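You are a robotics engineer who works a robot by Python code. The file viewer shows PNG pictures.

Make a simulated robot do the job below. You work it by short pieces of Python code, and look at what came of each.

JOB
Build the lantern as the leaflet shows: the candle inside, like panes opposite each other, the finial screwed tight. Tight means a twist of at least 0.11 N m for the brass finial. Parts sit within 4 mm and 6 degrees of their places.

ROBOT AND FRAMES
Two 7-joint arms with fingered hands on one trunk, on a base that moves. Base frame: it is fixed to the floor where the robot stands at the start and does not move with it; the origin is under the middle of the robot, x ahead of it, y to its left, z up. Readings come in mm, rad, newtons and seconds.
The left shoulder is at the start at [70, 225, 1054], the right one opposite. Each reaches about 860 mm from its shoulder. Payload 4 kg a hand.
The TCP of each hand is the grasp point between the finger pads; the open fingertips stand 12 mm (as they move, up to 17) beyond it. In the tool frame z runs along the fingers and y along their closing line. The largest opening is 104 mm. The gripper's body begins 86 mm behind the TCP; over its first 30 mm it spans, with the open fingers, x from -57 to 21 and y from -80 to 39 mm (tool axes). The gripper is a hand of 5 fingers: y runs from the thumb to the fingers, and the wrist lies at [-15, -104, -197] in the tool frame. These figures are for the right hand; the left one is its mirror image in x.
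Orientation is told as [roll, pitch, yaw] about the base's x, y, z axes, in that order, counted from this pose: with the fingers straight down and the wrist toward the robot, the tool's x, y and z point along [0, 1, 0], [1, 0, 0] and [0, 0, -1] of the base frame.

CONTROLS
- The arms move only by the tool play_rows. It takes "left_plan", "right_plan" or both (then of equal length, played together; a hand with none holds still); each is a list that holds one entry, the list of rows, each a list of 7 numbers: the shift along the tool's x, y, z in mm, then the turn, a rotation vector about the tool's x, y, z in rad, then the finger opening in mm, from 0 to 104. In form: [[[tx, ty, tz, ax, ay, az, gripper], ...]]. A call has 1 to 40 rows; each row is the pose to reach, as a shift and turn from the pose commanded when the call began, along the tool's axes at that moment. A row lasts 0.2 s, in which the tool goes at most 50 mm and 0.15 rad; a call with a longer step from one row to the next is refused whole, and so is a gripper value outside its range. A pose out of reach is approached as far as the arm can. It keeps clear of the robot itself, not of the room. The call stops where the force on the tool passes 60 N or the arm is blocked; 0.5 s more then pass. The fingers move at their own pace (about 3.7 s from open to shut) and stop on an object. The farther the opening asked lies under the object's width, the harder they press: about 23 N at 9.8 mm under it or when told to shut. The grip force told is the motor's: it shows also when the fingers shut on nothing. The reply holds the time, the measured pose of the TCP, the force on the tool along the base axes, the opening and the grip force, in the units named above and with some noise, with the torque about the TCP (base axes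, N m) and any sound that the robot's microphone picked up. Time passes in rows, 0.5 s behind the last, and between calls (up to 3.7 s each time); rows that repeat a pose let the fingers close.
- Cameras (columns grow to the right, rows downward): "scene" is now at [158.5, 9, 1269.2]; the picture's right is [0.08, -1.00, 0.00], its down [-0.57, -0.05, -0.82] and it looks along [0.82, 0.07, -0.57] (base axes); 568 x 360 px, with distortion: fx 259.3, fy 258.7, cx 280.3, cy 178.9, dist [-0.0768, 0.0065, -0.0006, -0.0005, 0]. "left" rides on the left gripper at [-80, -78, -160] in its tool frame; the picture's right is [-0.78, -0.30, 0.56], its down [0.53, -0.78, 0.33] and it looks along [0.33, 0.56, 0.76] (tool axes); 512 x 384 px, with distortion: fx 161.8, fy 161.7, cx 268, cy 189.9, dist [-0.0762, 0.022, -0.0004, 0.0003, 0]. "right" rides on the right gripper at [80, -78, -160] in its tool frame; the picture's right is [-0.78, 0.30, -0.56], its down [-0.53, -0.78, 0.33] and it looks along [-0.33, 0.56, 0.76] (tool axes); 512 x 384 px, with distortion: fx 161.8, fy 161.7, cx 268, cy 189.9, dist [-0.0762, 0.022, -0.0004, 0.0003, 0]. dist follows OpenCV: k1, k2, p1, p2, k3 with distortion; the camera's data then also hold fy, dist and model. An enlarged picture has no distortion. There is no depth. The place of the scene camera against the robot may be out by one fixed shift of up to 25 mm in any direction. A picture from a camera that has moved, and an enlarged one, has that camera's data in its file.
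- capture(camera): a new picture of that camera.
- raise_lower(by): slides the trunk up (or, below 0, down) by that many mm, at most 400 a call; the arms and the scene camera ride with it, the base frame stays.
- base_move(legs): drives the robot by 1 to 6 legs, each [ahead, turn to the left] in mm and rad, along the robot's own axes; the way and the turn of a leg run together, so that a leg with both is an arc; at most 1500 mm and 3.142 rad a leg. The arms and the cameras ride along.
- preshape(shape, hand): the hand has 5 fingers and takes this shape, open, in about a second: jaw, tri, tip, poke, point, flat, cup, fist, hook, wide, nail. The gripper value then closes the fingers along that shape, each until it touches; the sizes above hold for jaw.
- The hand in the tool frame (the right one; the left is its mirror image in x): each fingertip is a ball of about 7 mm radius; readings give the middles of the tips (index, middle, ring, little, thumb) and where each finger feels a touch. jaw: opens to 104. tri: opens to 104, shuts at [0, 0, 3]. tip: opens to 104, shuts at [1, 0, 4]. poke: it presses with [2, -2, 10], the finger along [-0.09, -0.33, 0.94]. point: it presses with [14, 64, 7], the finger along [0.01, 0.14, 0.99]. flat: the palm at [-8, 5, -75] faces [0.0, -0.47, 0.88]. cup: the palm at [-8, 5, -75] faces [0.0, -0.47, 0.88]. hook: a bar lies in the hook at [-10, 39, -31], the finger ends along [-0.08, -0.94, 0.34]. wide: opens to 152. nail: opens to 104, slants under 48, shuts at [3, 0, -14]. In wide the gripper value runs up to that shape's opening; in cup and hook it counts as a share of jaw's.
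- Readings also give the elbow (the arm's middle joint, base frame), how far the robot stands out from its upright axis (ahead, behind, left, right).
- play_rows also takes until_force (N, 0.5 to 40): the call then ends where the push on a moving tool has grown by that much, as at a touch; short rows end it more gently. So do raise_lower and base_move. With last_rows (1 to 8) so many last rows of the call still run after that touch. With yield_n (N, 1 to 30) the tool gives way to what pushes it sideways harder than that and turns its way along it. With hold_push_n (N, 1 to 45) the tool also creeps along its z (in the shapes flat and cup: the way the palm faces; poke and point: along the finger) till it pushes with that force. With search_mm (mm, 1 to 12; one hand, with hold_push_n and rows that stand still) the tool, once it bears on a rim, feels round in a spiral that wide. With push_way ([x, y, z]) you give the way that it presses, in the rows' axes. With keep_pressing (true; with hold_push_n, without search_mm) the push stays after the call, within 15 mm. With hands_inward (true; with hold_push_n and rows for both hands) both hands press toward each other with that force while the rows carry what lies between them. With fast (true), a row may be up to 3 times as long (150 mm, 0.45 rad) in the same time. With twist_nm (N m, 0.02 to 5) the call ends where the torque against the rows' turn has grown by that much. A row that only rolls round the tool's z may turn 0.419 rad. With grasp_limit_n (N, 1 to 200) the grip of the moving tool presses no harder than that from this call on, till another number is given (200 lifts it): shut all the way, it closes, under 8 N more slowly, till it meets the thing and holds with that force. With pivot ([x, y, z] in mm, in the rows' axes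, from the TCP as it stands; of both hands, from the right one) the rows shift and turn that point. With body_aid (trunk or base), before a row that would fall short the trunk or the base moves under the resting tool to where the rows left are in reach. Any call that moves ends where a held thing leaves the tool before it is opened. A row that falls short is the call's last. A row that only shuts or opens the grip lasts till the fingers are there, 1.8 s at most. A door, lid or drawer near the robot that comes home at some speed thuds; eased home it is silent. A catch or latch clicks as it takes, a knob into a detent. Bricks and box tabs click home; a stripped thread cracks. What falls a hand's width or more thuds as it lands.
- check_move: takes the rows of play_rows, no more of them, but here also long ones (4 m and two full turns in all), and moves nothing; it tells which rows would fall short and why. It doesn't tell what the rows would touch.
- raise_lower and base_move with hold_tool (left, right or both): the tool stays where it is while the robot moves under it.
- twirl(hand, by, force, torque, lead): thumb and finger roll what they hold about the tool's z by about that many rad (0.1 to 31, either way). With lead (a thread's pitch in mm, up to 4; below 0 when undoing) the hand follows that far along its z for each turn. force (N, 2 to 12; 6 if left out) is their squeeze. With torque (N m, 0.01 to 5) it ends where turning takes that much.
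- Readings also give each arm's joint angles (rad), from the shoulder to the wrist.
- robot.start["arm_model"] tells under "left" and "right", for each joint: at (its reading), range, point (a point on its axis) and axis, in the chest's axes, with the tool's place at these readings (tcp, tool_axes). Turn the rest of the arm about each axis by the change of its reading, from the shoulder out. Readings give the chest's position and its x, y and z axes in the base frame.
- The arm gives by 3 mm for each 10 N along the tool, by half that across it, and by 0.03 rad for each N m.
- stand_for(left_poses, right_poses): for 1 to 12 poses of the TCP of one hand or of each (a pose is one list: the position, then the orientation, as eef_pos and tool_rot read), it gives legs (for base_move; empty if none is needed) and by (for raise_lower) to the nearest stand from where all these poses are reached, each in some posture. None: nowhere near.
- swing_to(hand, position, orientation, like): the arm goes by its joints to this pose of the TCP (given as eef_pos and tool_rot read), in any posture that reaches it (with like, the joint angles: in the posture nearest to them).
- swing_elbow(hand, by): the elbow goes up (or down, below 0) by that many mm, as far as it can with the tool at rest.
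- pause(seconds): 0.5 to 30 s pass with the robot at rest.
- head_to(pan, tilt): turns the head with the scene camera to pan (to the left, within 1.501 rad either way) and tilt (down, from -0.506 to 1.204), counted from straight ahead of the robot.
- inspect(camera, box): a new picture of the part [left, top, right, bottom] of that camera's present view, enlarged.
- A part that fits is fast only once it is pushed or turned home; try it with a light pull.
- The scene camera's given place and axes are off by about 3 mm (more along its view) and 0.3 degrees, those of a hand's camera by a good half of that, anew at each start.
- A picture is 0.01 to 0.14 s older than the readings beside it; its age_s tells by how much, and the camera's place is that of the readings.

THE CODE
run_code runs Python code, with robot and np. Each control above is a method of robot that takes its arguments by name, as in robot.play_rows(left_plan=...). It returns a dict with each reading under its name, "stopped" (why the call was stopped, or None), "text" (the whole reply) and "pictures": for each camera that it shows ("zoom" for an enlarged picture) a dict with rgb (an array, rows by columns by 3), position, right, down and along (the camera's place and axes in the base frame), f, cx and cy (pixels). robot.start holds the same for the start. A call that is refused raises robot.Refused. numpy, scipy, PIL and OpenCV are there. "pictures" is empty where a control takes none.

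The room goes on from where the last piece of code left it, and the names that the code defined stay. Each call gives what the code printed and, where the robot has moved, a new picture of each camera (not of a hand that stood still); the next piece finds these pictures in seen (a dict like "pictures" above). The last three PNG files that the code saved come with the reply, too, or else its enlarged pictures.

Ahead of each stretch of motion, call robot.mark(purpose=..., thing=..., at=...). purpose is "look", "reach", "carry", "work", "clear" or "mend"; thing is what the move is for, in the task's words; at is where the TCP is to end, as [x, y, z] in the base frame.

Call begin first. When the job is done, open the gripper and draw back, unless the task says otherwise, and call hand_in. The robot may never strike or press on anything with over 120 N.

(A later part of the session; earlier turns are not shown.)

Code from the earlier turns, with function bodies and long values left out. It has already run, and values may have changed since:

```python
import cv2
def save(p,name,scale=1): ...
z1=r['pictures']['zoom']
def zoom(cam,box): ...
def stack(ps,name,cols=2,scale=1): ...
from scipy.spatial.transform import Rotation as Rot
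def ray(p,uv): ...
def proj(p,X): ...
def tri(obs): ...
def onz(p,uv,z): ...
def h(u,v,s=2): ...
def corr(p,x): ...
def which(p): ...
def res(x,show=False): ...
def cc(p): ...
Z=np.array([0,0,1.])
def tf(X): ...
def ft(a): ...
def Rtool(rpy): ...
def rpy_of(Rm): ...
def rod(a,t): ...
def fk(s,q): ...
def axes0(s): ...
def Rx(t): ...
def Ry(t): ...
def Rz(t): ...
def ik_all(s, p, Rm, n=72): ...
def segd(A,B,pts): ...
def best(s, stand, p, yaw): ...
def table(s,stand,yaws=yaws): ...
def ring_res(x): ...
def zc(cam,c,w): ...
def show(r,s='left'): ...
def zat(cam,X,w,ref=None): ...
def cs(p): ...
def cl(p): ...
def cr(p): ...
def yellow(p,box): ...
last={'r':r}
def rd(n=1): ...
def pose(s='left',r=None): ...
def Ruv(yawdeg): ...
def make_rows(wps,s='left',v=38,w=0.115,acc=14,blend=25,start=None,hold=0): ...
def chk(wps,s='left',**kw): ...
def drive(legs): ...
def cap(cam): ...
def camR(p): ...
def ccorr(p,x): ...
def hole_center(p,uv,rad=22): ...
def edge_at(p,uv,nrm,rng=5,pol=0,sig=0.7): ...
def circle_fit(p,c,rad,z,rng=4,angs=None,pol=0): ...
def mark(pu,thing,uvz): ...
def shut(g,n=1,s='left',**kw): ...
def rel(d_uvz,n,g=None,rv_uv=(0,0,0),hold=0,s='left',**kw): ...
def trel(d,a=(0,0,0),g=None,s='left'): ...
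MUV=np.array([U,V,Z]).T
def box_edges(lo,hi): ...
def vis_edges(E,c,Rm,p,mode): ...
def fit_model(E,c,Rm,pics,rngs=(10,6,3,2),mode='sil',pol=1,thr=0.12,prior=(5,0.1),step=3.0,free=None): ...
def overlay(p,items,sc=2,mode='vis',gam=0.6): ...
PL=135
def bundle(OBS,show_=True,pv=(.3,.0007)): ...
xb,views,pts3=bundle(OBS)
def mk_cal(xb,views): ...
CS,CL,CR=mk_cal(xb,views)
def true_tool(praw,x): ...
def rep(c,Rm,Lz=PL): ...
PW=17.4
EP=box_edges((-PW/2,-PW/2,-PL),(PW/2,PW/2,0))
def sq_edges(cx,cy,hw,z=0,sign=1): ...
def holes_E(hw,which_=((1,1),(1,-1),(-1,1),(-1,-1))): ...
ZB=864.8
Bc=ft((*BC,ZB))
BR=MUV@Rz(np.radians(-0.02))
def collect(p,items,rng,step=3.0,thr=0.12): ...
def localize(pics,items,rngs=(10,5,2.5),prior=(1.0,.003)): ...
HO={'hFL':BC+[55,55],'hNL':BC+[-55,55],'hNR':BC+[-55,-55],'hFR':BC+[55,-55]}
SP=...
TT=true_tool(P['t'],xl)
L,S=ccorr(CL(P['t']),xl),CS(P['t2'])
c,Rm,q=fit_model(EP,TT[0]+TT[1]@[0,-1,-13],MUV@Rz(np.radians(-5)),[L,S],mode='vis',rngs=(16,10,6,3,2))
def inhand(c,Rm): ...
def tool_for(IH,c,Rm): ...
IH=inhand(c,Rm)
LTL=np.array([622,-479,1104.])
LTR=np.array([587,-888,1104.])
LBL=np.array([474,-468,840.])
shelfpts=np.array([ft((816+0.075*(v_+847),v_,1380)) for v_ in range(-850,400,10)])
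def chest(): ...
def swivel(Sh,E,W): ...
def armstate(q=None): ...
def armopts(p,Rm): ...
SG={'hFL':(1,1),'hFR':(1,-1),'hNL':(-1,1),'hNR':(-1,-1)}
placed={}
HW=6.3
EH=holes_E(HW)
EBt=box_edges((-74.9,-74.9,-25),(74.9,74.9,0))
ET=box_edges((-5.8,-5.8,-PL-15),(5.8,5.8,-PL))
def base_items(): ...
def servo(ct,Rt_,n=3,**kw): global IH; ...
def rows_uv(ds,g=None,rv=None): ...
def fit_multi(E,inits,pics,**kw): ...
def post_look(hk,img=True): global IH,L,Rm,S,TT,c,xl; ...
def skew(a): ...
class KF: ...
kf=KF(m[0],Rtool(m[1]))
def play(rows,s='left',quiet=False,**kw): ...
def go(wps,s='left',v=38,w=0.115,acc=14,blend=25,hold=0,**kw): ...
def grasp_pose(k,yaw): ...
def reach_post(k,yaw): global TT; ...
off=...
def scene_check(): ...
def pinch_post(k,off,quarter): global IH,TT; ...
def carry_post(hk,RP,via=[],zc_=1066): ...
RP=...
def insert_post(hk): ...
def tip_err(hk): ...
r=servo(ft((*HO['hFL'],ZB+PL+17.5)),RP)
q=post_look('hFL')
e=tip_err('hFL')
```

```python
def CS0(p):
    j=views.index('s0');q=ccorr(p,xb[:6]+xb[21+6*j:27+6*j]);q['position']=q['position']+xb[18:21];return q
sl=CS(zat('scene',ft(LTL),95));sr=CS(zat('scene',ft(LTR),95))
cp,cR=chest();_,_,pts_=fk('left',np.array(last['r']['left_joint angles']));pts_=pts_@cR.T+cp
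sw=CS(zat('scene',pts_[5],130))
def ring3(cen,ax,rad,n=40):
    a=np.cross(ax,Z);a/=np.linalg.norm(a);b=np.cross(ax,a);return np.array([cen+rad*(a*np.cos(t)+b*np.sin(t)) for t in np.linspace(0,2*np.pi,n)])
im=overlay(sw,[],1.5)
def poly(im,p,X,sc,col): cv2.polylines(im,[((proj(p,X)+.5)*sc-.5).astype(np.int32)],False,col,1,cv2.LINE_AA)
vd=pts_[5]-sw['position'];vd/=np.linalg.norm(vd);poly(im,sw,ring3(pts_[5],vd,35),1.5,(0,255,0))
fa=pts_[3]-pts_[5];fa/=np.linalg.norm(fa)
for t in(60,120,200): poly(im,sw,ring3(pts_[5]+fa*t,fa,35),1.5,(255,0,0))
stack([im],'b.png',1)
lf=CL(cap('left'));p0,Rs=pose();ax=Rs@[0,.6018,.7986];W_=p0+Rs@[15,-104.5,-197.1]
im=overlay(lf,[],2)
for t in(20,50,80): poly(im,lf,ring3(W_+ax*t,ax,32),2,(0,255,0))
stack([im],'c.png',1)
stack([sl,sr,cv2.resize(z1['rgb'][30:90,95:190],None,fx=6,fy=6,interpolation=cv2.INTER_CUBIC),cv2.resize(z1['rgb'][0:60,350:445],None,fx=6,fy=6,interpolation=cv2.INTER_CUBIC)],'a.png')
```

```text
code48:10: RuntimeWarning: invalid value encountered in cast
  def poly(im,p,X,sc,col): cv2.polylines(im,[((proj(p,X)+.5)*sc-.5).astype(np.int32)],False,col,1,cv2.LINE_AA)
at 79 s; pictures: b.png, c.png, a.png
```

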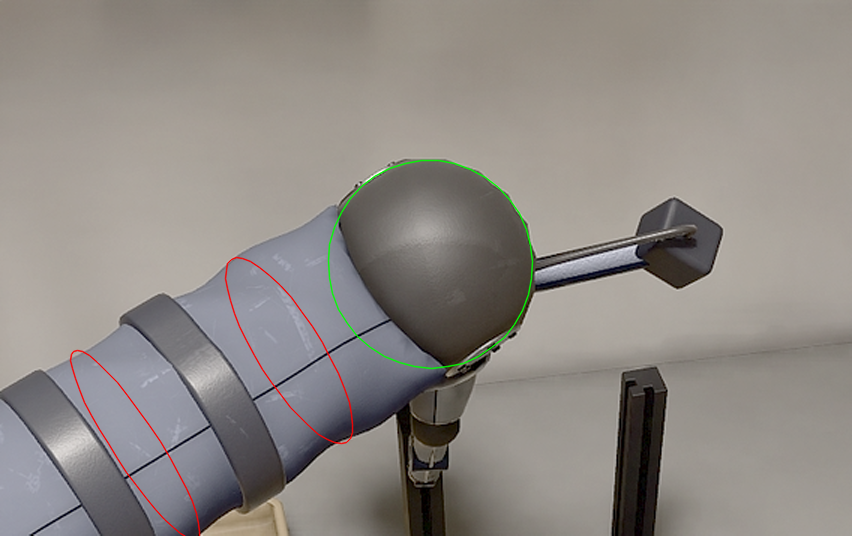

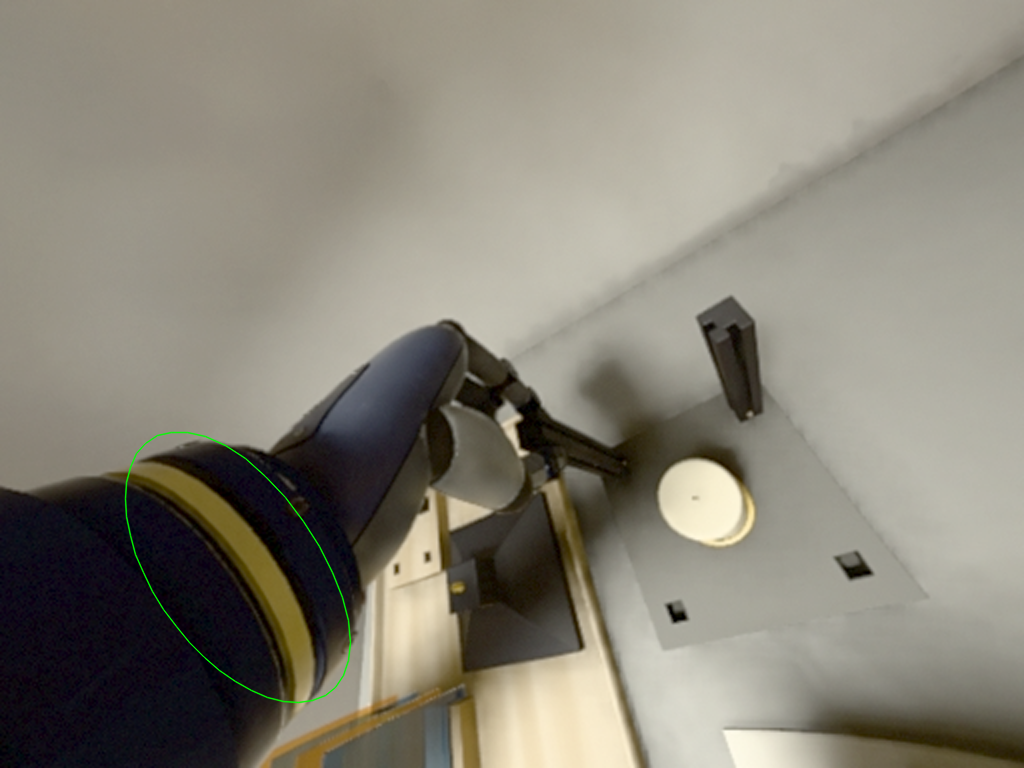

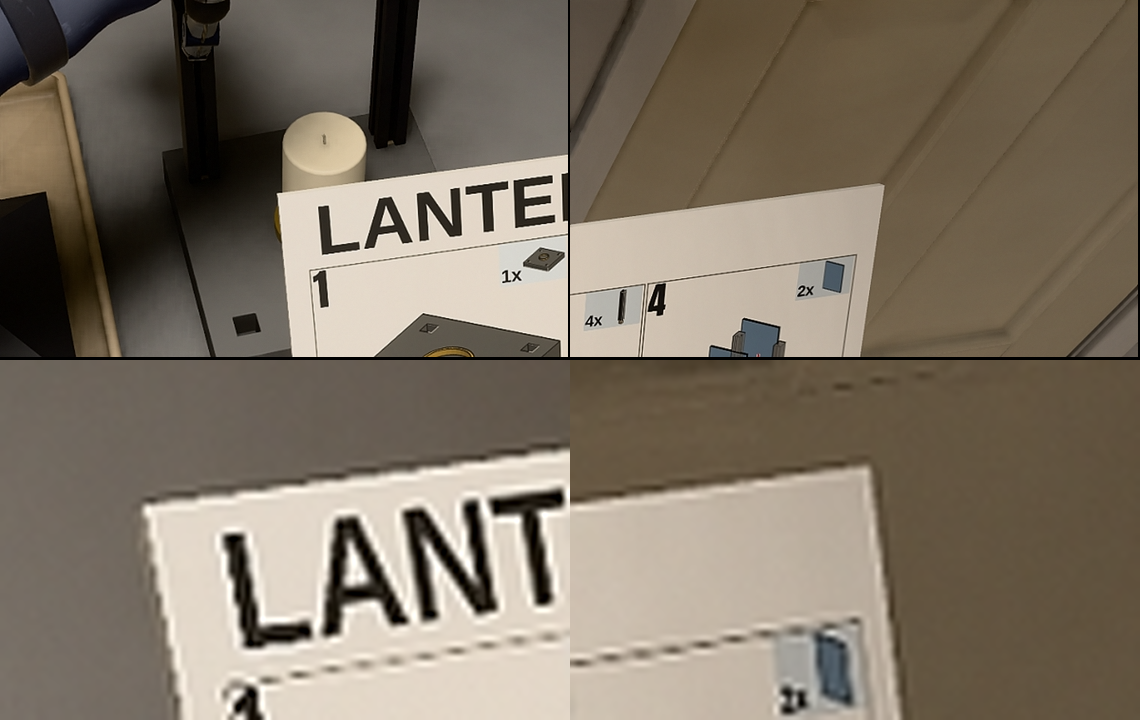

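```python
a,e=tri([(sl,(277.5,193)),(CS0(z1),(95+143/6-.5,30+(505-360)/6-.5))]);print(tf(a),e)
b,e=tri([(sr,(884-570,184.5)),(CS0(z1),(350+(870-570)/6-.5,(464-360)/6-.5))]);print(tf(b),e)
LTL,LTR=tf(a),tf(b)
leafpts=np.array([ft(LTL+(LTR-LTL)*t) for t in np.linspace(0,1,82)]+[ft(LTL+(LBL-LTL)*t) for t in np.linspace(0,1,45)])
def handclear(p,Rt):
    W_=p+Rt@[15,-104.5,-197.1];ax=Rt@[0,.6018,.7986];cam=p+Rt@[-84,-85,-170]
    return dict(neck=round(segd(W_,W_+ax*100,leafpts)-35),cam=round(segd(W_+ax*50,cam,leafpts)-22),thumb=round(segd(p+Rt@[0,-35,-90],p+Rt@[0,-48,-45],leafpts)-18),shelf=round(segd(W_,W_+ax*100,shelfpts)-38),camshelf=round(segd(cam,cam+[0,0,20],shelfpts)-22))
for hk,yaw in[('hNL',4),('hNL',-86),('hNR',-86),('hNR',4)]:
    p=ft((*HO[hk],984));print(hk,yaw,handclear(p,Ruv(yaw)));armopts(p,Ruv(yaw))
```

```text
[ 618.332 -474.3   1104.408] [0.14, 0.14]
[ 586.576 -891.569 1105.489] [0.18, 0.18]
hNL 4 {'neck': 15, 'cam': 28, 'thumb': 63, 'shelf': 259, 'camshelf': 256}
  sw 0 mg 0.39 leaf 67 shelf 297 [ 0.28  0.01  0.    1.82 -0.45 -1.62  0.68]
  sw 15 mg 0.32 leaf 68 shelf 297 [ 0.29  0.2  -0.17  1.82 -0.28 -1.69  0.88]
  sw 30 mg 0.28 leaf 71 shelf 297 [ 0.35  0.4  -0.35  1.82 -0.1  -1.73  1.09]
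  sw 45 mg 0.28 leaf 74 shelf 297 [ 0.45  0.58 -0.57  1.82  0.09 -1.73  1.31]
  sw 60 mg 0.31 leaf 76 shelf 297 [ 0.61  0.73 -0.84  1.82  0.28 -1.69  1.52]
  sw 75 mg 0.39 leaf 77 shelf 295 [ 0.85  0.84 -1.17  1.82  0.45 -1.62  1.72]
  sw 90 mg 0.50 leaf 77 shelf 244 [ 1.15  0.88 -1.57  1.82  0.6  -1.51  1.9 ]
  sw 105 mg 0.60 leaf 77 shelf 208 [ 1.45  0.84 -1.97  1.82  0.73 -1.38  2.07]
hNL -86 {'neck': 91, 'cam': 65, 'thumb': 96, 'shelf': 192, 'camshelf': 272}
  sw 12 mg 0.40 leaf 151 shelf 230 [ 0.34  0.28  0.2   1.64  0.72 -1.6  -0.81]
  sw 27 mg 0.55 leaf 163 shelf 230 [ 0.31  0.46  0.02  1.64  0.88 -1.46 -0.67]
  sw 42 mg 0.71 leaf 169 shelf 230 [ 0.33  0.65 -0.17  1.64  1.04 -1.3  -0.56]
  sw 57 mg 0.87 leaf 169 shelf 230 [ 0.4   0.82 -0.4   1.64  1.17 -1.12 -0.47]
  sw 72 mg 0.87 leaf 169 shelf 230 [ 0.56  0.98 -0.71  1.64  1.31 -0.94 -0.39]
  sw 87 mg 0.87 leaf 169 shelf 230 [ 0.86  1.09 -1.15  1.64  1.45 -0.74 -0.34]
  sw 102 mg 0.86 leaf 169 shelf 219 [ 1.27  1.12 -1.71  1.64  1.61 -0.55 -0.33]
hNR -86 {'neck': 91, 'cam': 33, 'thumb': 99, 'shelf': 188, 'camshelf': 267}
  sw 5 mg 0.51 leaf 73 shelf 226 [ 0.54  0.13  0.06  1.41  0.55 -1.49 -0.76]
  sw 20 mg 0.62 leaf 90 shelf 226 [ 0.55  0.3  -0.15  1.41  0.73 -1.39 -0.62]
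  sw 35 mg 0.75 leaf 106 shelf 226 [ 0.59  0.45 -0.37  1.41  0.9  -1.26 -0.5 ]
  sw 50 mg 0.89 leaf 120 shelf 226 [ 0.68  0.6  -0.62  1.41  1.05 -1.12 -0.39]
  sw 65 mg 1.05 leaf 130 shelf 226 [ 0.83  0.72 -0.91  1.41  1.21 -0.96 -0.31]
  sw 80 mg 1.11 leaf 136 shelf 226 [ 1.02  0.79 -1.25  1.41  1.36 -0.79 -0.24]
  sw 95 mg 0.94 leaf 140 shelf 216 [ 1.26  0.82 -1.63  1.41  1.53 -0.62 -0.21]
hNR 4 {'neck': 21, 'cam': 34, 'thumb': 71, 'shelf': 253, 'camshelf': 251}
  sw 9 mg 0.37 leaf 59 shelf 291 [ 0.52  0.02 -0.27  1.48 -0.4  -1.64  0.97]
  sw 24 mg 0.32 leaf 56 shelf 291 [ 0.58  0.18 -0.47  1.48 -0.2  -1.69  1.15]
  sw 39 mg 0.30 leaf 57 shelf 291 [ 0.68  0.33 -0.7   1.48  0.02 -1.71  1.33]
  sw 54 mg 0.32 leaf 67 shelf 291 [ 0.82  0.44 -0.95  1.48  0.23 -1.68  1.51]
  sw 69 mg 0.38 leaf 77 shelf 291 [ 0.99  0.52 -1.23  1.48  0.43 -1.63  1.68]
  sw 84 mg 0.47 leaf 77 shelf 255 [ 1.18  0.56 -1.52  1.48  0.62 -1.53  1.84]
  sw 99 mg 0.59 leaf 77 shelf 223 [ 1.38  0.54 -1.83  1.48  0.8  -1.42  1.97]
at 79 s; pictures: none, as the robot has not moved
```

```python
mark('clear','post',(*HO['hFL'],1045))
r=shut(32,1)
placed['hFL']=(ft((*HO['hFL'],ZB+PL)),BR)
SP['FL']=(ft((893.0,-169.6,998.7)),SP['FR'][1])
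def grasp_pose(k,yaw):
    c_,R_=SP[k];ya=np.degrees(Rot.from_matrix(MUV.T@R_).as_euler('zyx'))[0]
    Rt=Ruv(yaw+np.clip(ya,-2,2)+1.5);return c_-R_[:,2]*11.5+Rt@[0.3,0.3,0],Rt
pg,Rg=grasp_pose('FL',-90);print(handclear(pg+[0,0,80],Rg))
t=robot.check_move(left_plan=[make_rows([(kf.p+[0,0,62],None,32),(pg+[0,0,62],Rg,31),(pg,None,31)],start=(kf.p,kf.R))])['text'];print(t)
if r['left_finger_gap']>28 and t.startswith('every row'): off=reach_post('FL',-90);scene_check()
```

```text
t 80.8 pos [960.7, 77.3, 982.3] uv [ 834.7 -481.9  982.3] rot [0.001, -0.034, 0.651] F [-0.4, 0.7, -0.4] T [-0.02, 0.02, 0.03] gap 31.6 grip 0.0 stop None
    ['left_mean force: [0.01, -0.02, 1.24]', "left joints allow a turn about the tool's z of: [2.443, -1.571]"]
{'neck': 425, 'cam': 430, 'thumb': 422, 'shelf': 82, 'camshelf': 117}
every row is in reach
left fingertips at the last pose, as now bent (base frame): [[845.0, 349.0, 984.0], [836.0, 376.0, 1036.0], [848.0, 388.0, 1046.0], [857.0, 396.0, 1051.0], [817.0, 387.0, 985.0]]
t 85.5 pos [833.4, 369.0, 986.2] uv [ 895.5 -169.5  986.2] rot [-0.002, 0.003, -0.952] F [0.3, 0.2, 0.2] T [-0.01, -0.02, -0.01] gap 30.8 grip 0.0 stop None
    ["left joints allow a turn about the tool's z of: [0.175, -0.873]"]
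q [ 0.482  1.126 -0.258  0.716  1.766 -1.405 -1.564] swivel 68 elbow [ 601.  -55. 1232.] leaf 435 shelf 189 chest [ 296.9 -197.1 1353.2]
(162, 0.07, 0.97)
top [ 893.47 -169.66  997.58] foot [ 893.71 -169.6   862.58] rot deg [ 0.02 -0.1   0.23] | tool: top [ -2.09   0.09 -11.37] foot [ -1.58   0.44 123.62]
base shift [-0.02 -0.11  0.  ] [-0.   -0.    0.02] (292, 0.02, 0.92)
hFR top off [-0.45  1.3 ] (163, 0.24, 0.66)
hFL top off [-0.29  0.34] (165, 0.18, 0.95)
at 86 s; pictures: scene, left, a.png, b.png
```

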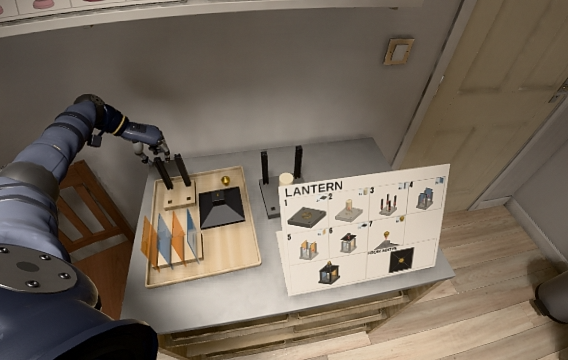

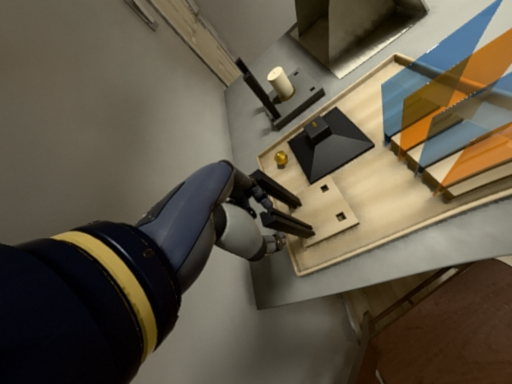

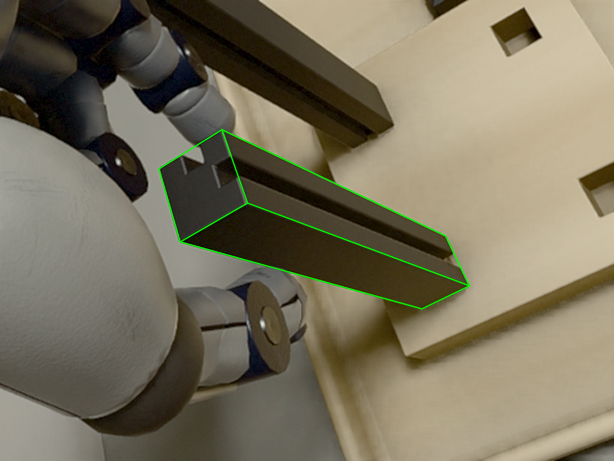

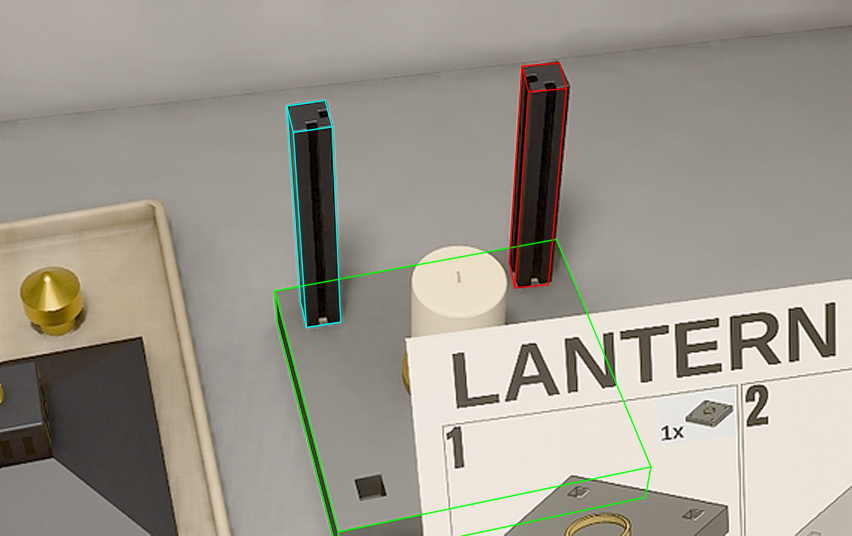

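```python
if pinch_post('FL',off,1):
    RP=BR@Rz(np.pi/2)
    r=carry_post('hNL',RP,via=[(ft((815,-200,1076)),Ruv(-70),None)],zc_=1076);q=post_look('hNL')
    print(handclear(*tool_for(IH,ft((*HO['hNL'],ZB+PL)),RP)))
```

```text
t 87.4 pos [830.7, 367.2, 986.7] uv [ 892.3 -169.5  986.7] rot [0.0, 0.005, -0.951] F [-0.1, 0.2, 0.5] T [0.02, -0.01, -0.02] gap 14.7 grip 23.2 stop None
    ['left_mean force: [-0.43, -0.41, 0.29]', 'left_touch: [[-1.0, 9.4, 3.1], -, -, -, [0.1, -8.5, 2.1]]', "left joints allow a turn about the tool's z of: [0.175, -0.873]"]
[[-1.6, 12.9, 3.3], [9.0, -3.4, -54.5], [23.9, -5.9, -62.0], [36.4, -6.1, -67.9], [-0.2, -12.7, 2.0]]
(153, 0.18, 0.94)
top [ 893.34 -172.45  999.32] foot [ 893.53 -171.13  864.33] rot deg [ 0.56 -0.08 -2.45] | tool: top [  1.     2.96 -12.64] foot [  1.21   2.31 122.36]
t 93.1 pos [871.6, 12.1, 1007.4] uv [ 724.3 -485.  1007.4] rot [0.0, -0.01, 0.661] F [-0.7, 0.2, -1.6] T [0.01, 0.03, -0.02] gap 14.3 grip 23.1 stop None
    ['left_touch: [[-1.8, 9.9, 3.4], -, -, -, [-0.9, -8.2, 2.0]]', "left joints allow a turn about the tool's z of: [4.363, -0.349]"]
q [ 0.443  0.541 -0.506  1.873  0.058 -1.794  1.234] swivel 41 elbow [ 550. -191. 1103.] leaf 94 shelf 286 chest [ 298.4 -197.2 1355.6]
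loc [ 0.23 -0.6   1.15] [-0.4  1.  -1.7] 387 0.28 0.87
(226, 0.4, 0.71) true-read [ 0.93 -0.23 -0.94]
top [ 728.4  -484.5  1014.26] foot [ 726.64 -485.25  864.27] rot deg [-0.29  0.67 88.95] | tool: top [ 0.51  3.27 -7.77] foot [  0.11   0.01 142.19]
tip off hole [-1.26 -0.75 -0.53]
{'neck': 14, 'cam': 29, 'thumb': 56, 'shelf': 261, 'camshelf': 256}
at 93 s; pictures: scene, left, a.png
```

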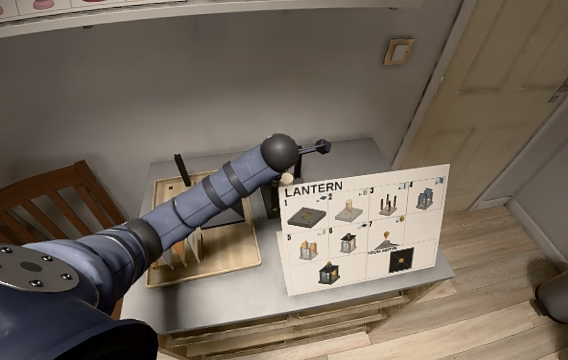

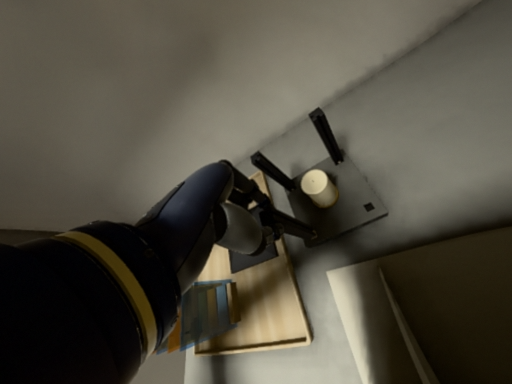

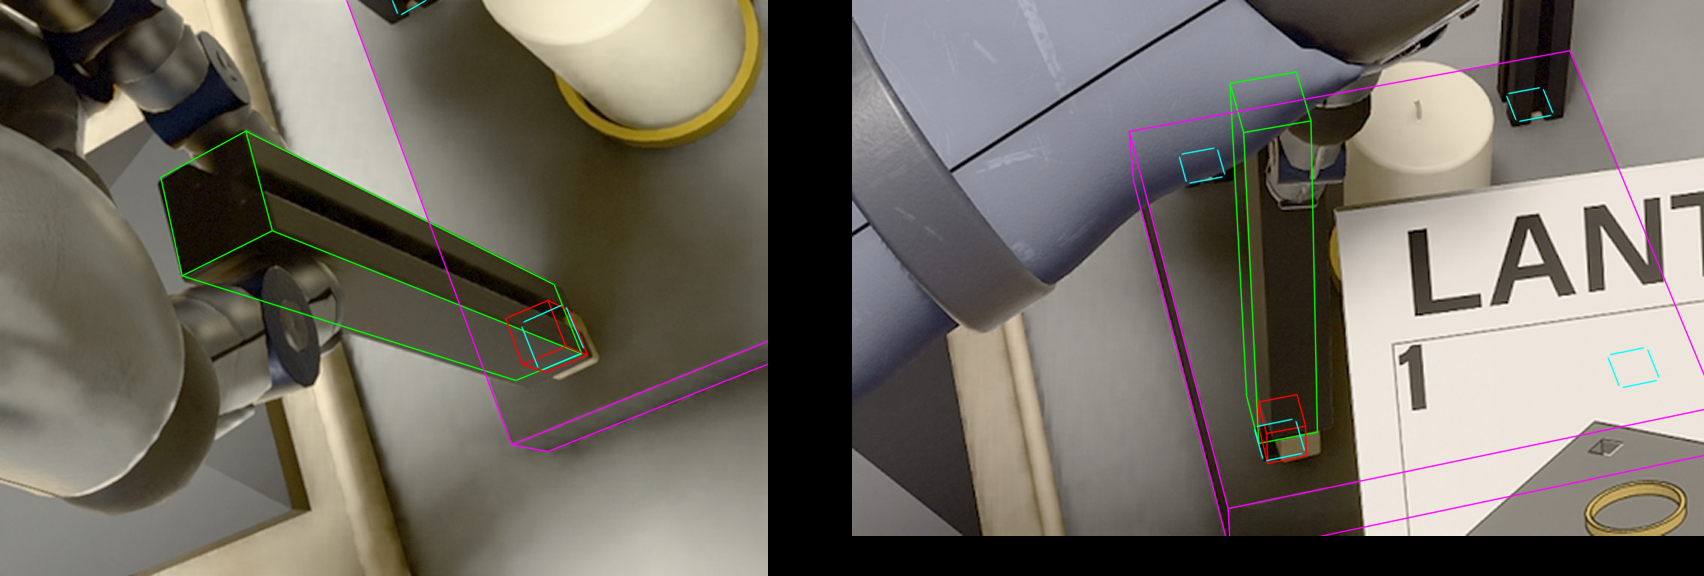

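```python
X,e=tri([(L,h(599,358,1.5)),(S,h(1319-852,453,1.5))]);print(tf(X),e)
def refit(hk,ztop,tilts=(-.045,-.022,0,.02)):
    global c,Rm,IH
    Rn=TT[1]@IH[1];ya=Rot.from_matrix(Rn).as_euler('zyx')[0]
    zt=-TT[1][:,2];xa=Rn[:,0]-zt*(Rn[:,0]@zt);xa/=np.linalg.norm(xa);Rn=np.array([xa,np.cross(zt,xa),zt]).T
    inits=[(TT[0]+TT[1]@[dx,dy,ztop],Rot.from_rotvec(-TT[1][:,0]*t).as_matrix()@Rn) for dx in(-1.5,0.3) for dy in(-1.5,1) for t in tilts]
    c,Rm,q=fit_multi(EP,inits,[L,S],mode='vis',rngs=(7,4,2),prior=(2,.03));print(q);rep(c,Rm,PL+15);IH=inhand(c,Rm)
    print('tip off hole',tip_err(hk).round(2))
    stack([overlay(p,[(EP,c,Rm),(ET,c,Rm),(EH,Bc,BR)],1.5) for p in(L,S)],'a.png');return q
q=refit('hNL',-13)
print(handclear(*tool_for(IH,ft((*HO['hNL'],ZB+PL)),RP)))
```

```text
[ 718.082 -494.294  868.152] [0.02, 0.02]
(265, 0.22, 0.91)
top [ 725.68 -486.91 1018.91] foot [ 723.26 -488.34  868.94] rot deg [-0.54  0.92 90.75] | tool: top [ -1.75   0.45 -12.45] foot [ -2.79  -3.51 137.5 ]
tip off hole [-4.64 -3.84  4.14]
{'neck': 13, 'cam': 27, 'thumb': 60, 'shelf': 263, 'camshelf': 261}
at 93 s; pictures: a.png
```

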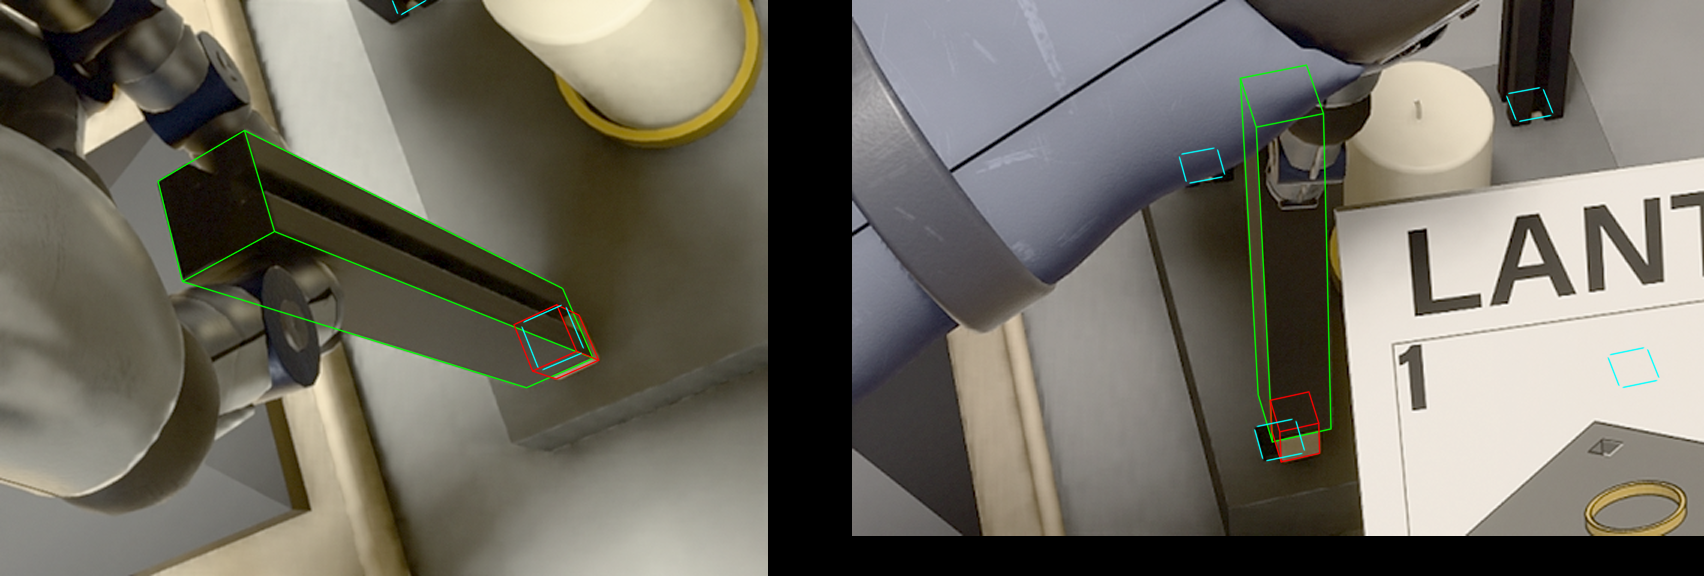

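```python
r=servo(ft((*HO['hNL'],ZB+PL+18)),RP)
q=post_look('hNL')
e=tip_err('hNL')
if q[2]>0.85 and np.abs(e[:2]).max()<1.8 and 0.7<e[2]<5: insert_post('hNL');armstate();print(handclear(*pose()))
```

```text
servo [2.39 2.58 1.12] [-0.017  0.008  0.013]
t 93.8 pos [871.3, 14.8, 1006.4] uv [ 725.6 -482.6 1006.4] rot [0.003, -0.019, 0.652] F [-0.6, 0.6, -0.2] T [0.03, 0.0, -0.01] gap 14.3 grip 23.0 stop None
    ['left_touch: [[-2.2, 10.1, 1.9], -, -, -, [-0.5, -7.8, 2.0]]', "left joints allow a turn about the tool's z of: [4.363, -0.349]"]
loc [ 0.8  -0.6  -0.17] [ 0.4  1.5 -1.7] 391 0.27 0.9
(274, 0.18, 0.87) true-read [ 0.17 -1.29 -0.29]
top [ 728.72 -484.57 1018.22] foot [ 727.75 -484.99  868.22] rot deg [-0.16  0.37 90.15] | tool: top [ -0.83   3.14 -12.05] foot [ -1.32  -0.72 137.9 ]
tip off hole [-0.15 -0.49  3.42]
t 96.3 pos [872.5, 16.2, 987.9] uv [ 727.4 -482.1  987.9] rot [0.001, -0.021, 0.652] F [0.5, -0.3, 4.2] T [-0.03, -0.01, 0.0] gap 14.3 grip 22.9 stop None
    ['left_touch: [[-1.9, 9.8, 3.3], -, -, -, [-0.9, -8.3, 2.7]]', "left joints allow a turn about the tool's z of: [4.189, -0.524]"]
loc [-0.09  0.17  0.29] [-1.   1.8 -1.6] 356 0.28 0.89
(267, 0.19, 0.94) true-read [-0.23  0.01 -0.49]
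top [ 729.07 -484.29  999.76] foot [ 728.13 -484.57  849.76] rot deg [-0.11  0.36 90.2 ] | tool: top [ -2.3    2.04 -12.31] foot [ -2.37  -1.87 137.64]
tip off hole [  0.23  -0.07 -15.04]
q [ 0.419  0.559 -0.531  1.841  0.045 -1.728  1.258] swivel 43 elbow [ 547. -183. 1103.] leaf 77 shelf 298 chest [ 297.9 -197.5 1356. ]
{'neck': 13, 'cam': 28, 'thumb': 60, 'shelf': 261, 'camshelf': 259}
at 96 s; pictures: scene, left, a.png
```

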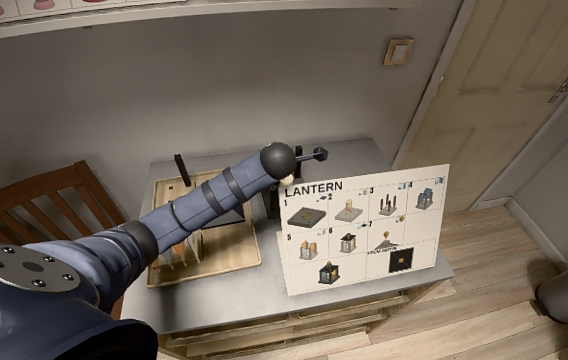

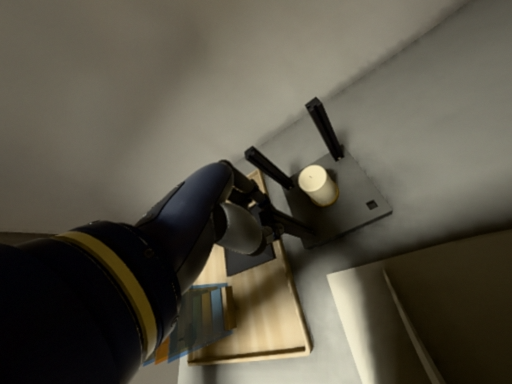

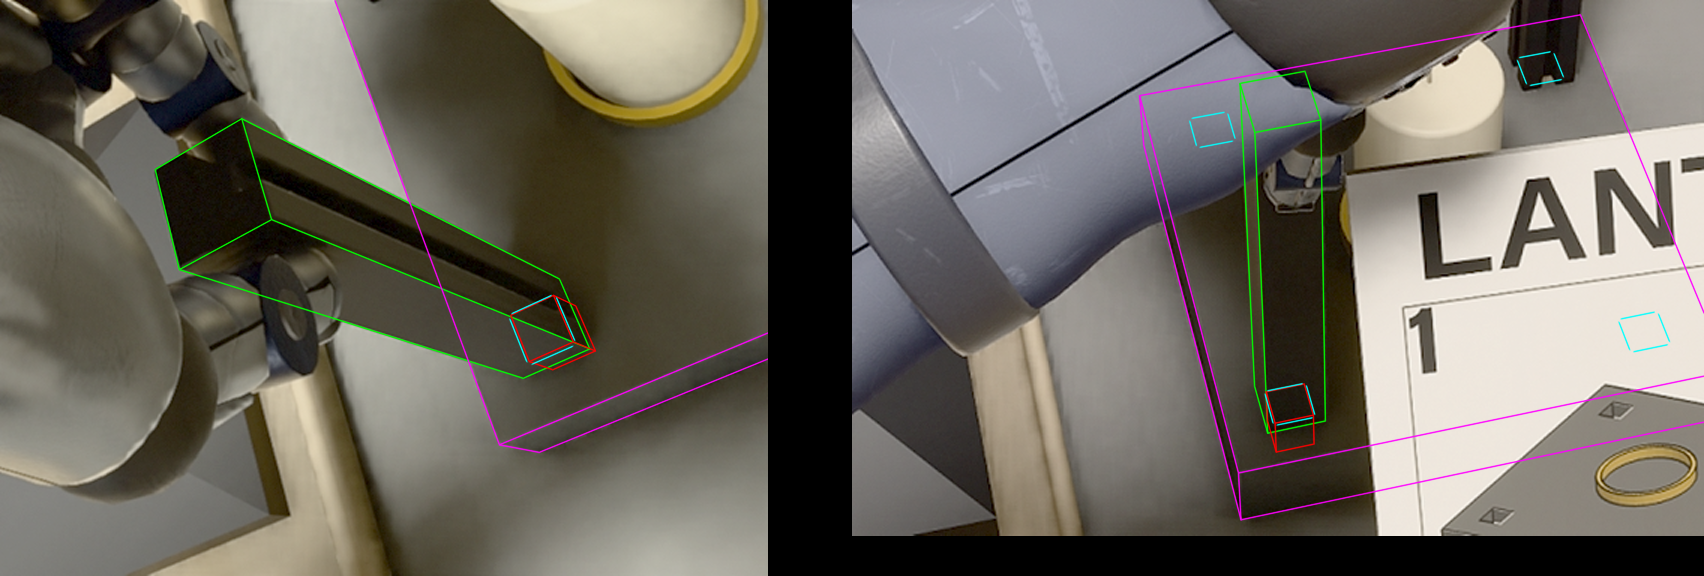

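```python
mark('clear','post',(*HO['hNL'],1045))
r=play(rows_uv([(0,0,1.5)],g=32)+rows_uv([(0,0,2.5)]*2,g=32))
if r['left_finger_gap']<28: r=shut(32,1)
placed['hNL']=(ft((*HO['hNL'],ZB+PL)),BR)
if r['left_finger_gap']>28: off=reach_post('FR',-90);scene_check()
```

```text
t 97.4 pos [872.2, 15.7, 988.6] uv [ 726.9 -482.4  988.6] rot [0.003, -0.019, 0.652] F [0.0, 0.4, -0.5] T [0.02, 0.0, 0.01] gap 33.1 grip 0.0 stop None
    ["left joints allow a turn about the tool's z of: [4.189, -1.222]"]
t 102.2 pos [865.2, 318.2, 987.8] uv [ 892.9 -229.4  987.8] rot [0.002, 0.001, -0.952] F [-0.3, -0.9, 0.2] T [0.0, -0.01, -0.02] gap 31.7 grip 0.1 stop None
    ["left joints allow a turn about the tool's z of: [0.349, -3.665]"]
q [ 0.487  1.04  -0.185  0.846  1.628 -1.382 -1.414] swivel 61 elbow [ 602.  -74. 1215.] leaf 405 shelf 190 chest [ 298.4 -197.2 1356. ]
(164, 0.2, 0.96)
top [ 891.83 -229.57  998.94] foot [ 891.86 -229.62  863.94] rot deg [-0.02 -0.01  0.07] | tool: top [ -1.02   0.17 -11.14] foot [ -1.26   0.35 123.85]
base shift [-0.03 -0.07  0.  ] [-0.   -0.    0.01] (273, 0.02, 0.91)
hFR top off [-0.23  1.27] (160, 0.23, 0.68)
hFL top off [-0.37  0.35] (165, 0.23, 0.95)
hNL top off [-0.15  0.29] (157, 0.24, 0.97)
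at 102 s; pictures: scene, left, a.png, b.png
```

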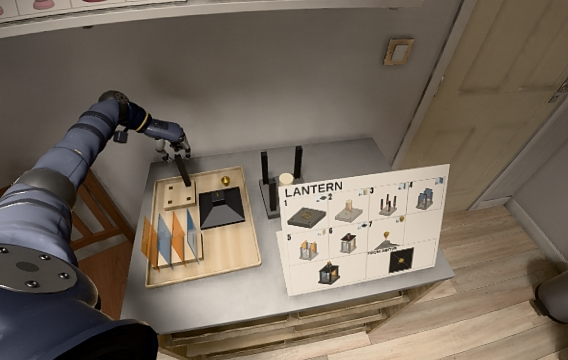

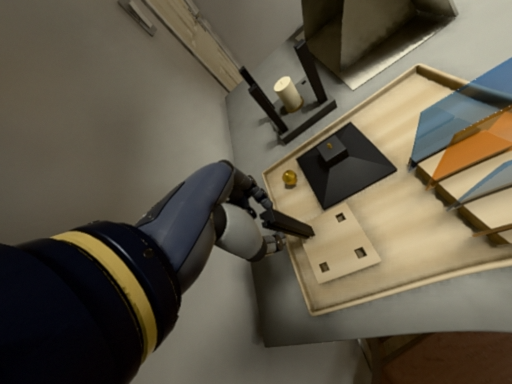

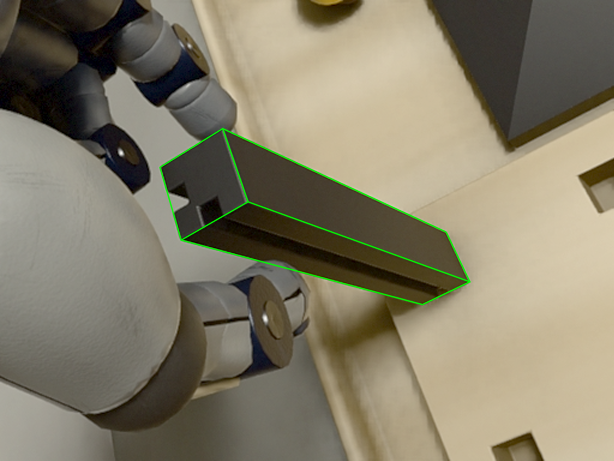

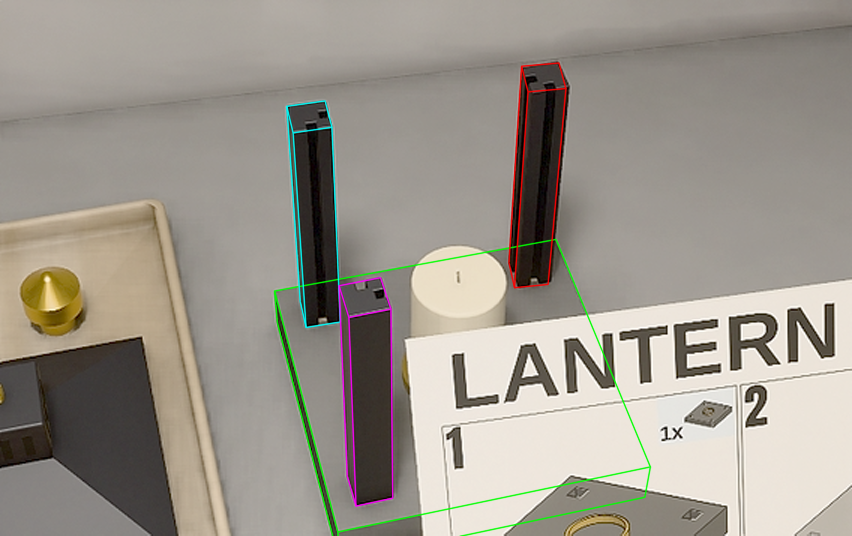

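```python
sb=CS(zat('scene',ft((*HO['hFR'],935)),80))
c1,R1,q=fit_multi(box_edges((-PW/2,-PW/2,0),(PW/2,PW/2,PL)),[(ft((*HO['hFR'],ZB)),BR@Rz(a)) for a in(-.08,-.04,0,.04,.08)],[sb],mode='vis',rngs=(5,3,2),free=[.4,.4,.02,.02,.02,.05]);print('FR',q);rep(c1+R1[:,2]*PL,R1)
placed['hFR']=(c1+R1[:,2]*PL,R1)
stack([overlay(sb,[(EP,*placed['hFR'])],1.5)],'b.png',1)
if pinch_post('FR',off,0):
    RP=BR
    Rn=Ruv(-90).T@MUV@Rz(np.radians(-3.5));IH=(np.array([-1,.5,-12.]),Rx(0.018)@Rn)
    pt,Rt=tool_for(IH,ft((*HO['hNR'],ZB+PL)),RP);print(tf(pt),rpy_of(Rt),handclear(pt,Rt),handclear(ft((680,-500,1078)),Rt))
    r=carry_post('hNR',RP,via=[(ft((682,-420,1078)),Rt,None),(ft((682,-545,1078)),None,None)],zc_=1078);q=post_look('hNR');q=refit('hNR',-12)
```

```text
FR (165, 0.26, 0.96)
top [ 837.62 -594.31  999.8 ] foot [ 838.14 -594.54  864.8 ] rot deg [-0.1  -0.22 -0.54] | tool: top [-60.66 364.05 -12.49] foot [-60.41 364.43 122.51]
t 104.1 pos [864.1, 316.3, 988.0] uv [ 890.9 -230.3  988. ] rot [0.002, 0.001, -0.952] F [0.0, 0.5, 0.3] T [0.0, 0.01, -0.01] gap 18.0 grip 22.9 stop None
    ['left_mean force: [-0.03, -0.16, -0.31]', 'left_touch: [[-1.2, 9.4, 2.8], -, -, -, [0.3, -9.2, 2.0]]', "left joints allow a turn about the tool's z of: [0.349, -3.665]"]
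[[-1.1, 13.7, 2.9], [8.7, -2.1, -57.4], [25.4, -5.8, -63.5], [35.6, -6.4, -69.6], [-1.0, -12.7, 2.0]]
(154, 0.22, 0.97)
top [ 891.82 -232.2   998.37] foot [ 892.21 -230.93  863.37] rot deg [ 0.54 -0.17  0.06] | tool: top [  0.93   1.88 -10.37] foot [  1.07   0.76 124.63]
[ 728.881 -594.156  987.793] [ 0.    -0.018 -0.906] {'neck': 92, 'cam': 35, 'thumb': 100, 'shelf': 186, 'camshelf': 264} {'neck': 83, 'cam': 126, 'thumb': 47, 'shelf': 155, 'camshelf': 259}
t 109.0 pos [938.4, -75.1, 1008.2] uv [ 729.8 -594.7 1008.2] rot [-0.002, -0.02, -0.905] F [-0.1, -0.3, -0.2] T [-0.01, -0.01, 0.04] gap 17.6 grip 23.2 stop None
    ['left_touch: [[-1.3, 8.8, 3.4], -, -, -, [1.0, -9.2, 2.3]]', "left joints allow a turn about the tool's z of: [1.396, -3.142]"]
q [ 0.696  0.609 -0.59   1.443  1.072 -1.157 -0.387] swivel 49 elbow [ 600. -213. 1154.] leaf 135 shelf 204 chest [ 298.5 -197.2 1355.7]
loc [ 0.88 -0.64 -0.03] [-0.4  0.7 -0.9] 435 0.5 0.78
(232, 0.29, 0.87) true-read [-1.12 -0.19 -0.35]
top [ 728.89 -594.7  1019.42] foot [ 730.86 -597.22  869.46] rot deg [-0.96 -0.75  1.34] | tool: top [  0.21   0.08 -11.58] foot [  2.45  -0.24 138.41]
tip off hole [ 2.96 -2.72  4.66]
(231, 0.3, 0.87)
top [ 728.91 -594.71 1019.4 ] foot [ 730.87 -597.23  869.43] rot deg [-0.96 -0.75  1.36] | tool: top [  0.22   0.09 -11.55] foot [  2.46  -0.22 138.43]
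tip off hole [ 2.97 -2.73  4.63]
at 109 s; pictures: scene, left, b.png, a.png
```

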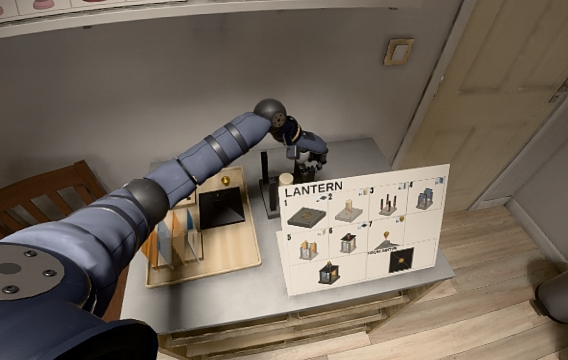

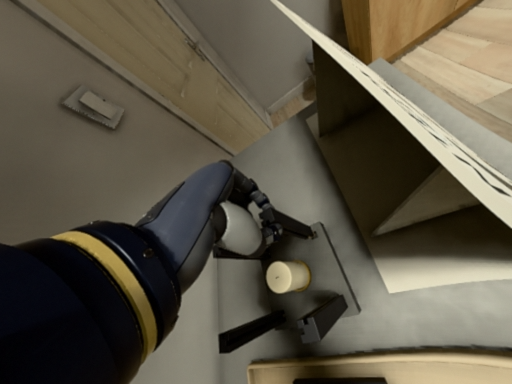

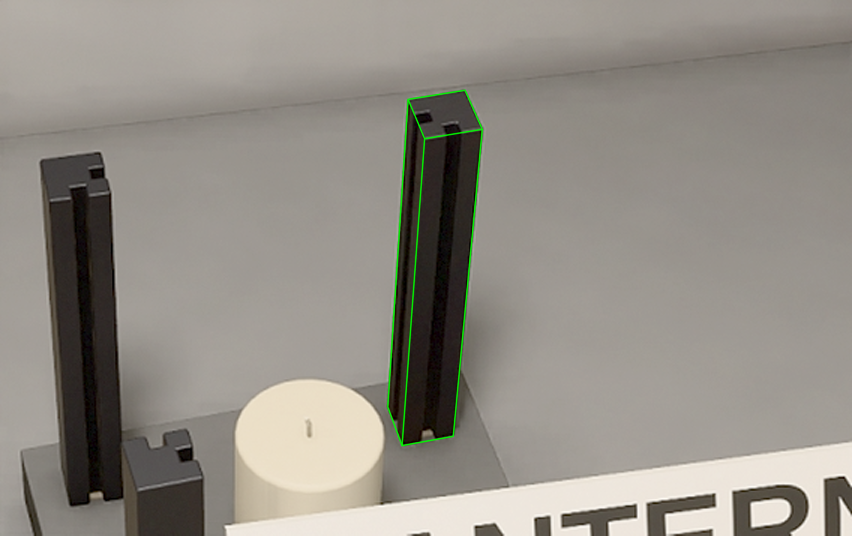

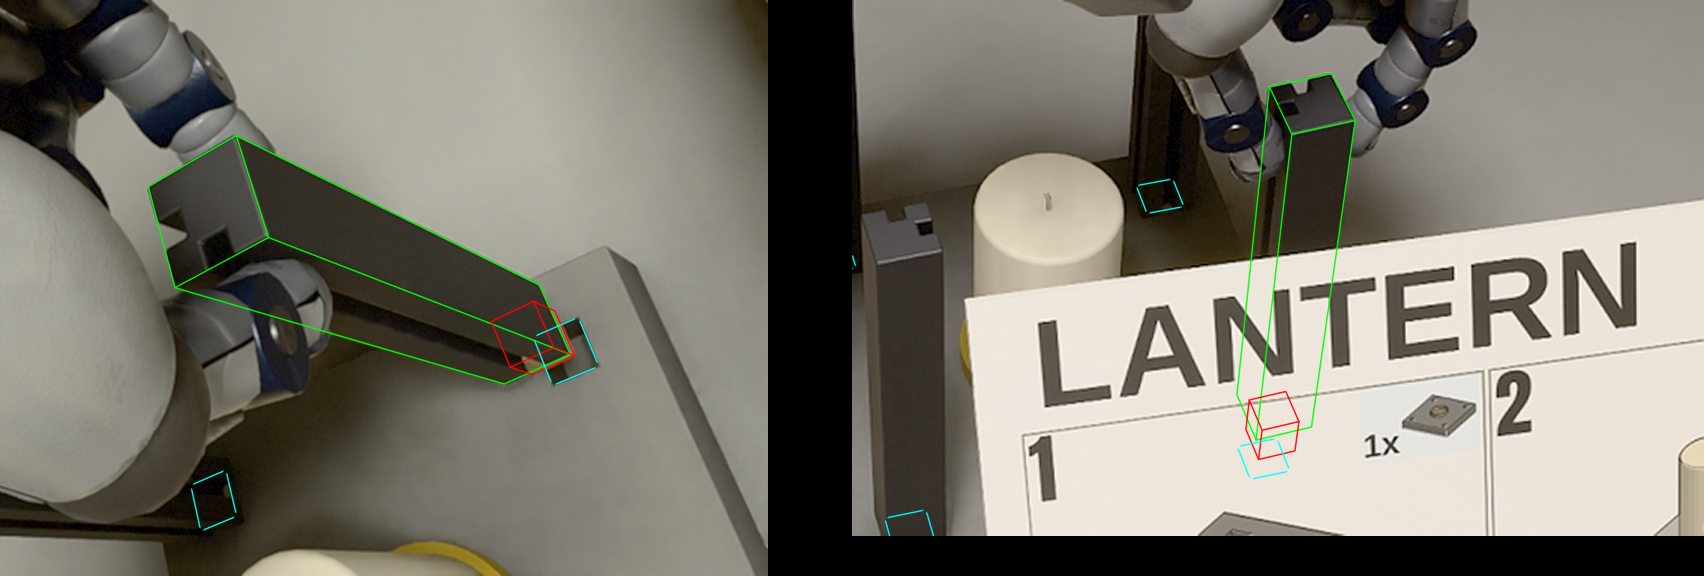

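```python
r=servo(ft((*HO['hNR'],ZB+PL+17.5)),RP)
q=post_look('hNR')
e=tip_err('hNR')
if q[2]>0.8 and np.abs(e[:2]).max()<1.8 and 0.7<e[2]<5: insert_post('hNR');armstate()
```

```text
servo [-1.12 -0.53  2.09] [ 0.018 -0.012  0.024]
t 109.9 pos [936.8, -74.5, 1005.8] uv [ 728.8 -593.3 1005.8] rot [-0.016, -0.001, -0.931] F [0.1, -0.4, -0.6] T [0.0, 0.02, 0.03] gap 17.6 grip 22.8 stop None
    ['left_touch: [[-0.7, 8.8, 3.4], -, -, -, [-1.2, -9.0, 2.1]]', "left joints allow a turn about the tool's z of: [1.396, -3.142]"]
loc [ 0.52  0.81 -1.  ] [ 0.3 -2.2  0.6] 447 0.52 0.76
(234, 0.24, 0.83) true-read [-0.01  1.16  0.45]
top [ 727.73 -594.13 1016.95] foot [ 727.52 -594.18  866.95] rot deg [-0.02  0.08 -0.21] | tool: top [ -1.29   1.99 -10.68] foot [  0.6    1.7  139.31]
tip off hole [-0.38  0.32  2.15]
t 112.3 pos [935.6, -75.4, 987.7] uv [ 727.3 -593.3  987.7] rot [-0.013, -0.003, -0.93] F [0.3, -1.1, 4.5] T [-0.02, -0.01, -0.04] gap 16.9 grip 22.5 stop None
    ['left_touch: [[-0.3, 10.4, 2.4], -, -, -, [-1.3, -7.3, 1.7]]', "left joints allow a turn about the tool's z of: [1.222, -3.142]"]
loc [0.86 1.25 0.15] [ 0.   0.7 -1. ] 392 0.52 0.75
(223, 0.27, 0.85) true-read [-0.14  1.17 -1.1 ]
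top [ 727.62 -595.04  999.65] foot [ 727.71 -594.55  849.65] rot deg [ 0.19 -0.04  2.76] | tool: top [  0.16   2.93 -13.04] foot [  2.39   1.99 136.94]
tip off hole [ -0.19  -0.05 -15.15]
q [ 0.689  0.592 -0.602  1.391  1.086 -1.143 -0.442] swivel 49 elbow [ 596. -217. 1150.] leaf 126 shelf 218 chest [ 297.9 -197.4 1355.7]
at 112 s; pictures: scene, left, a.png
```

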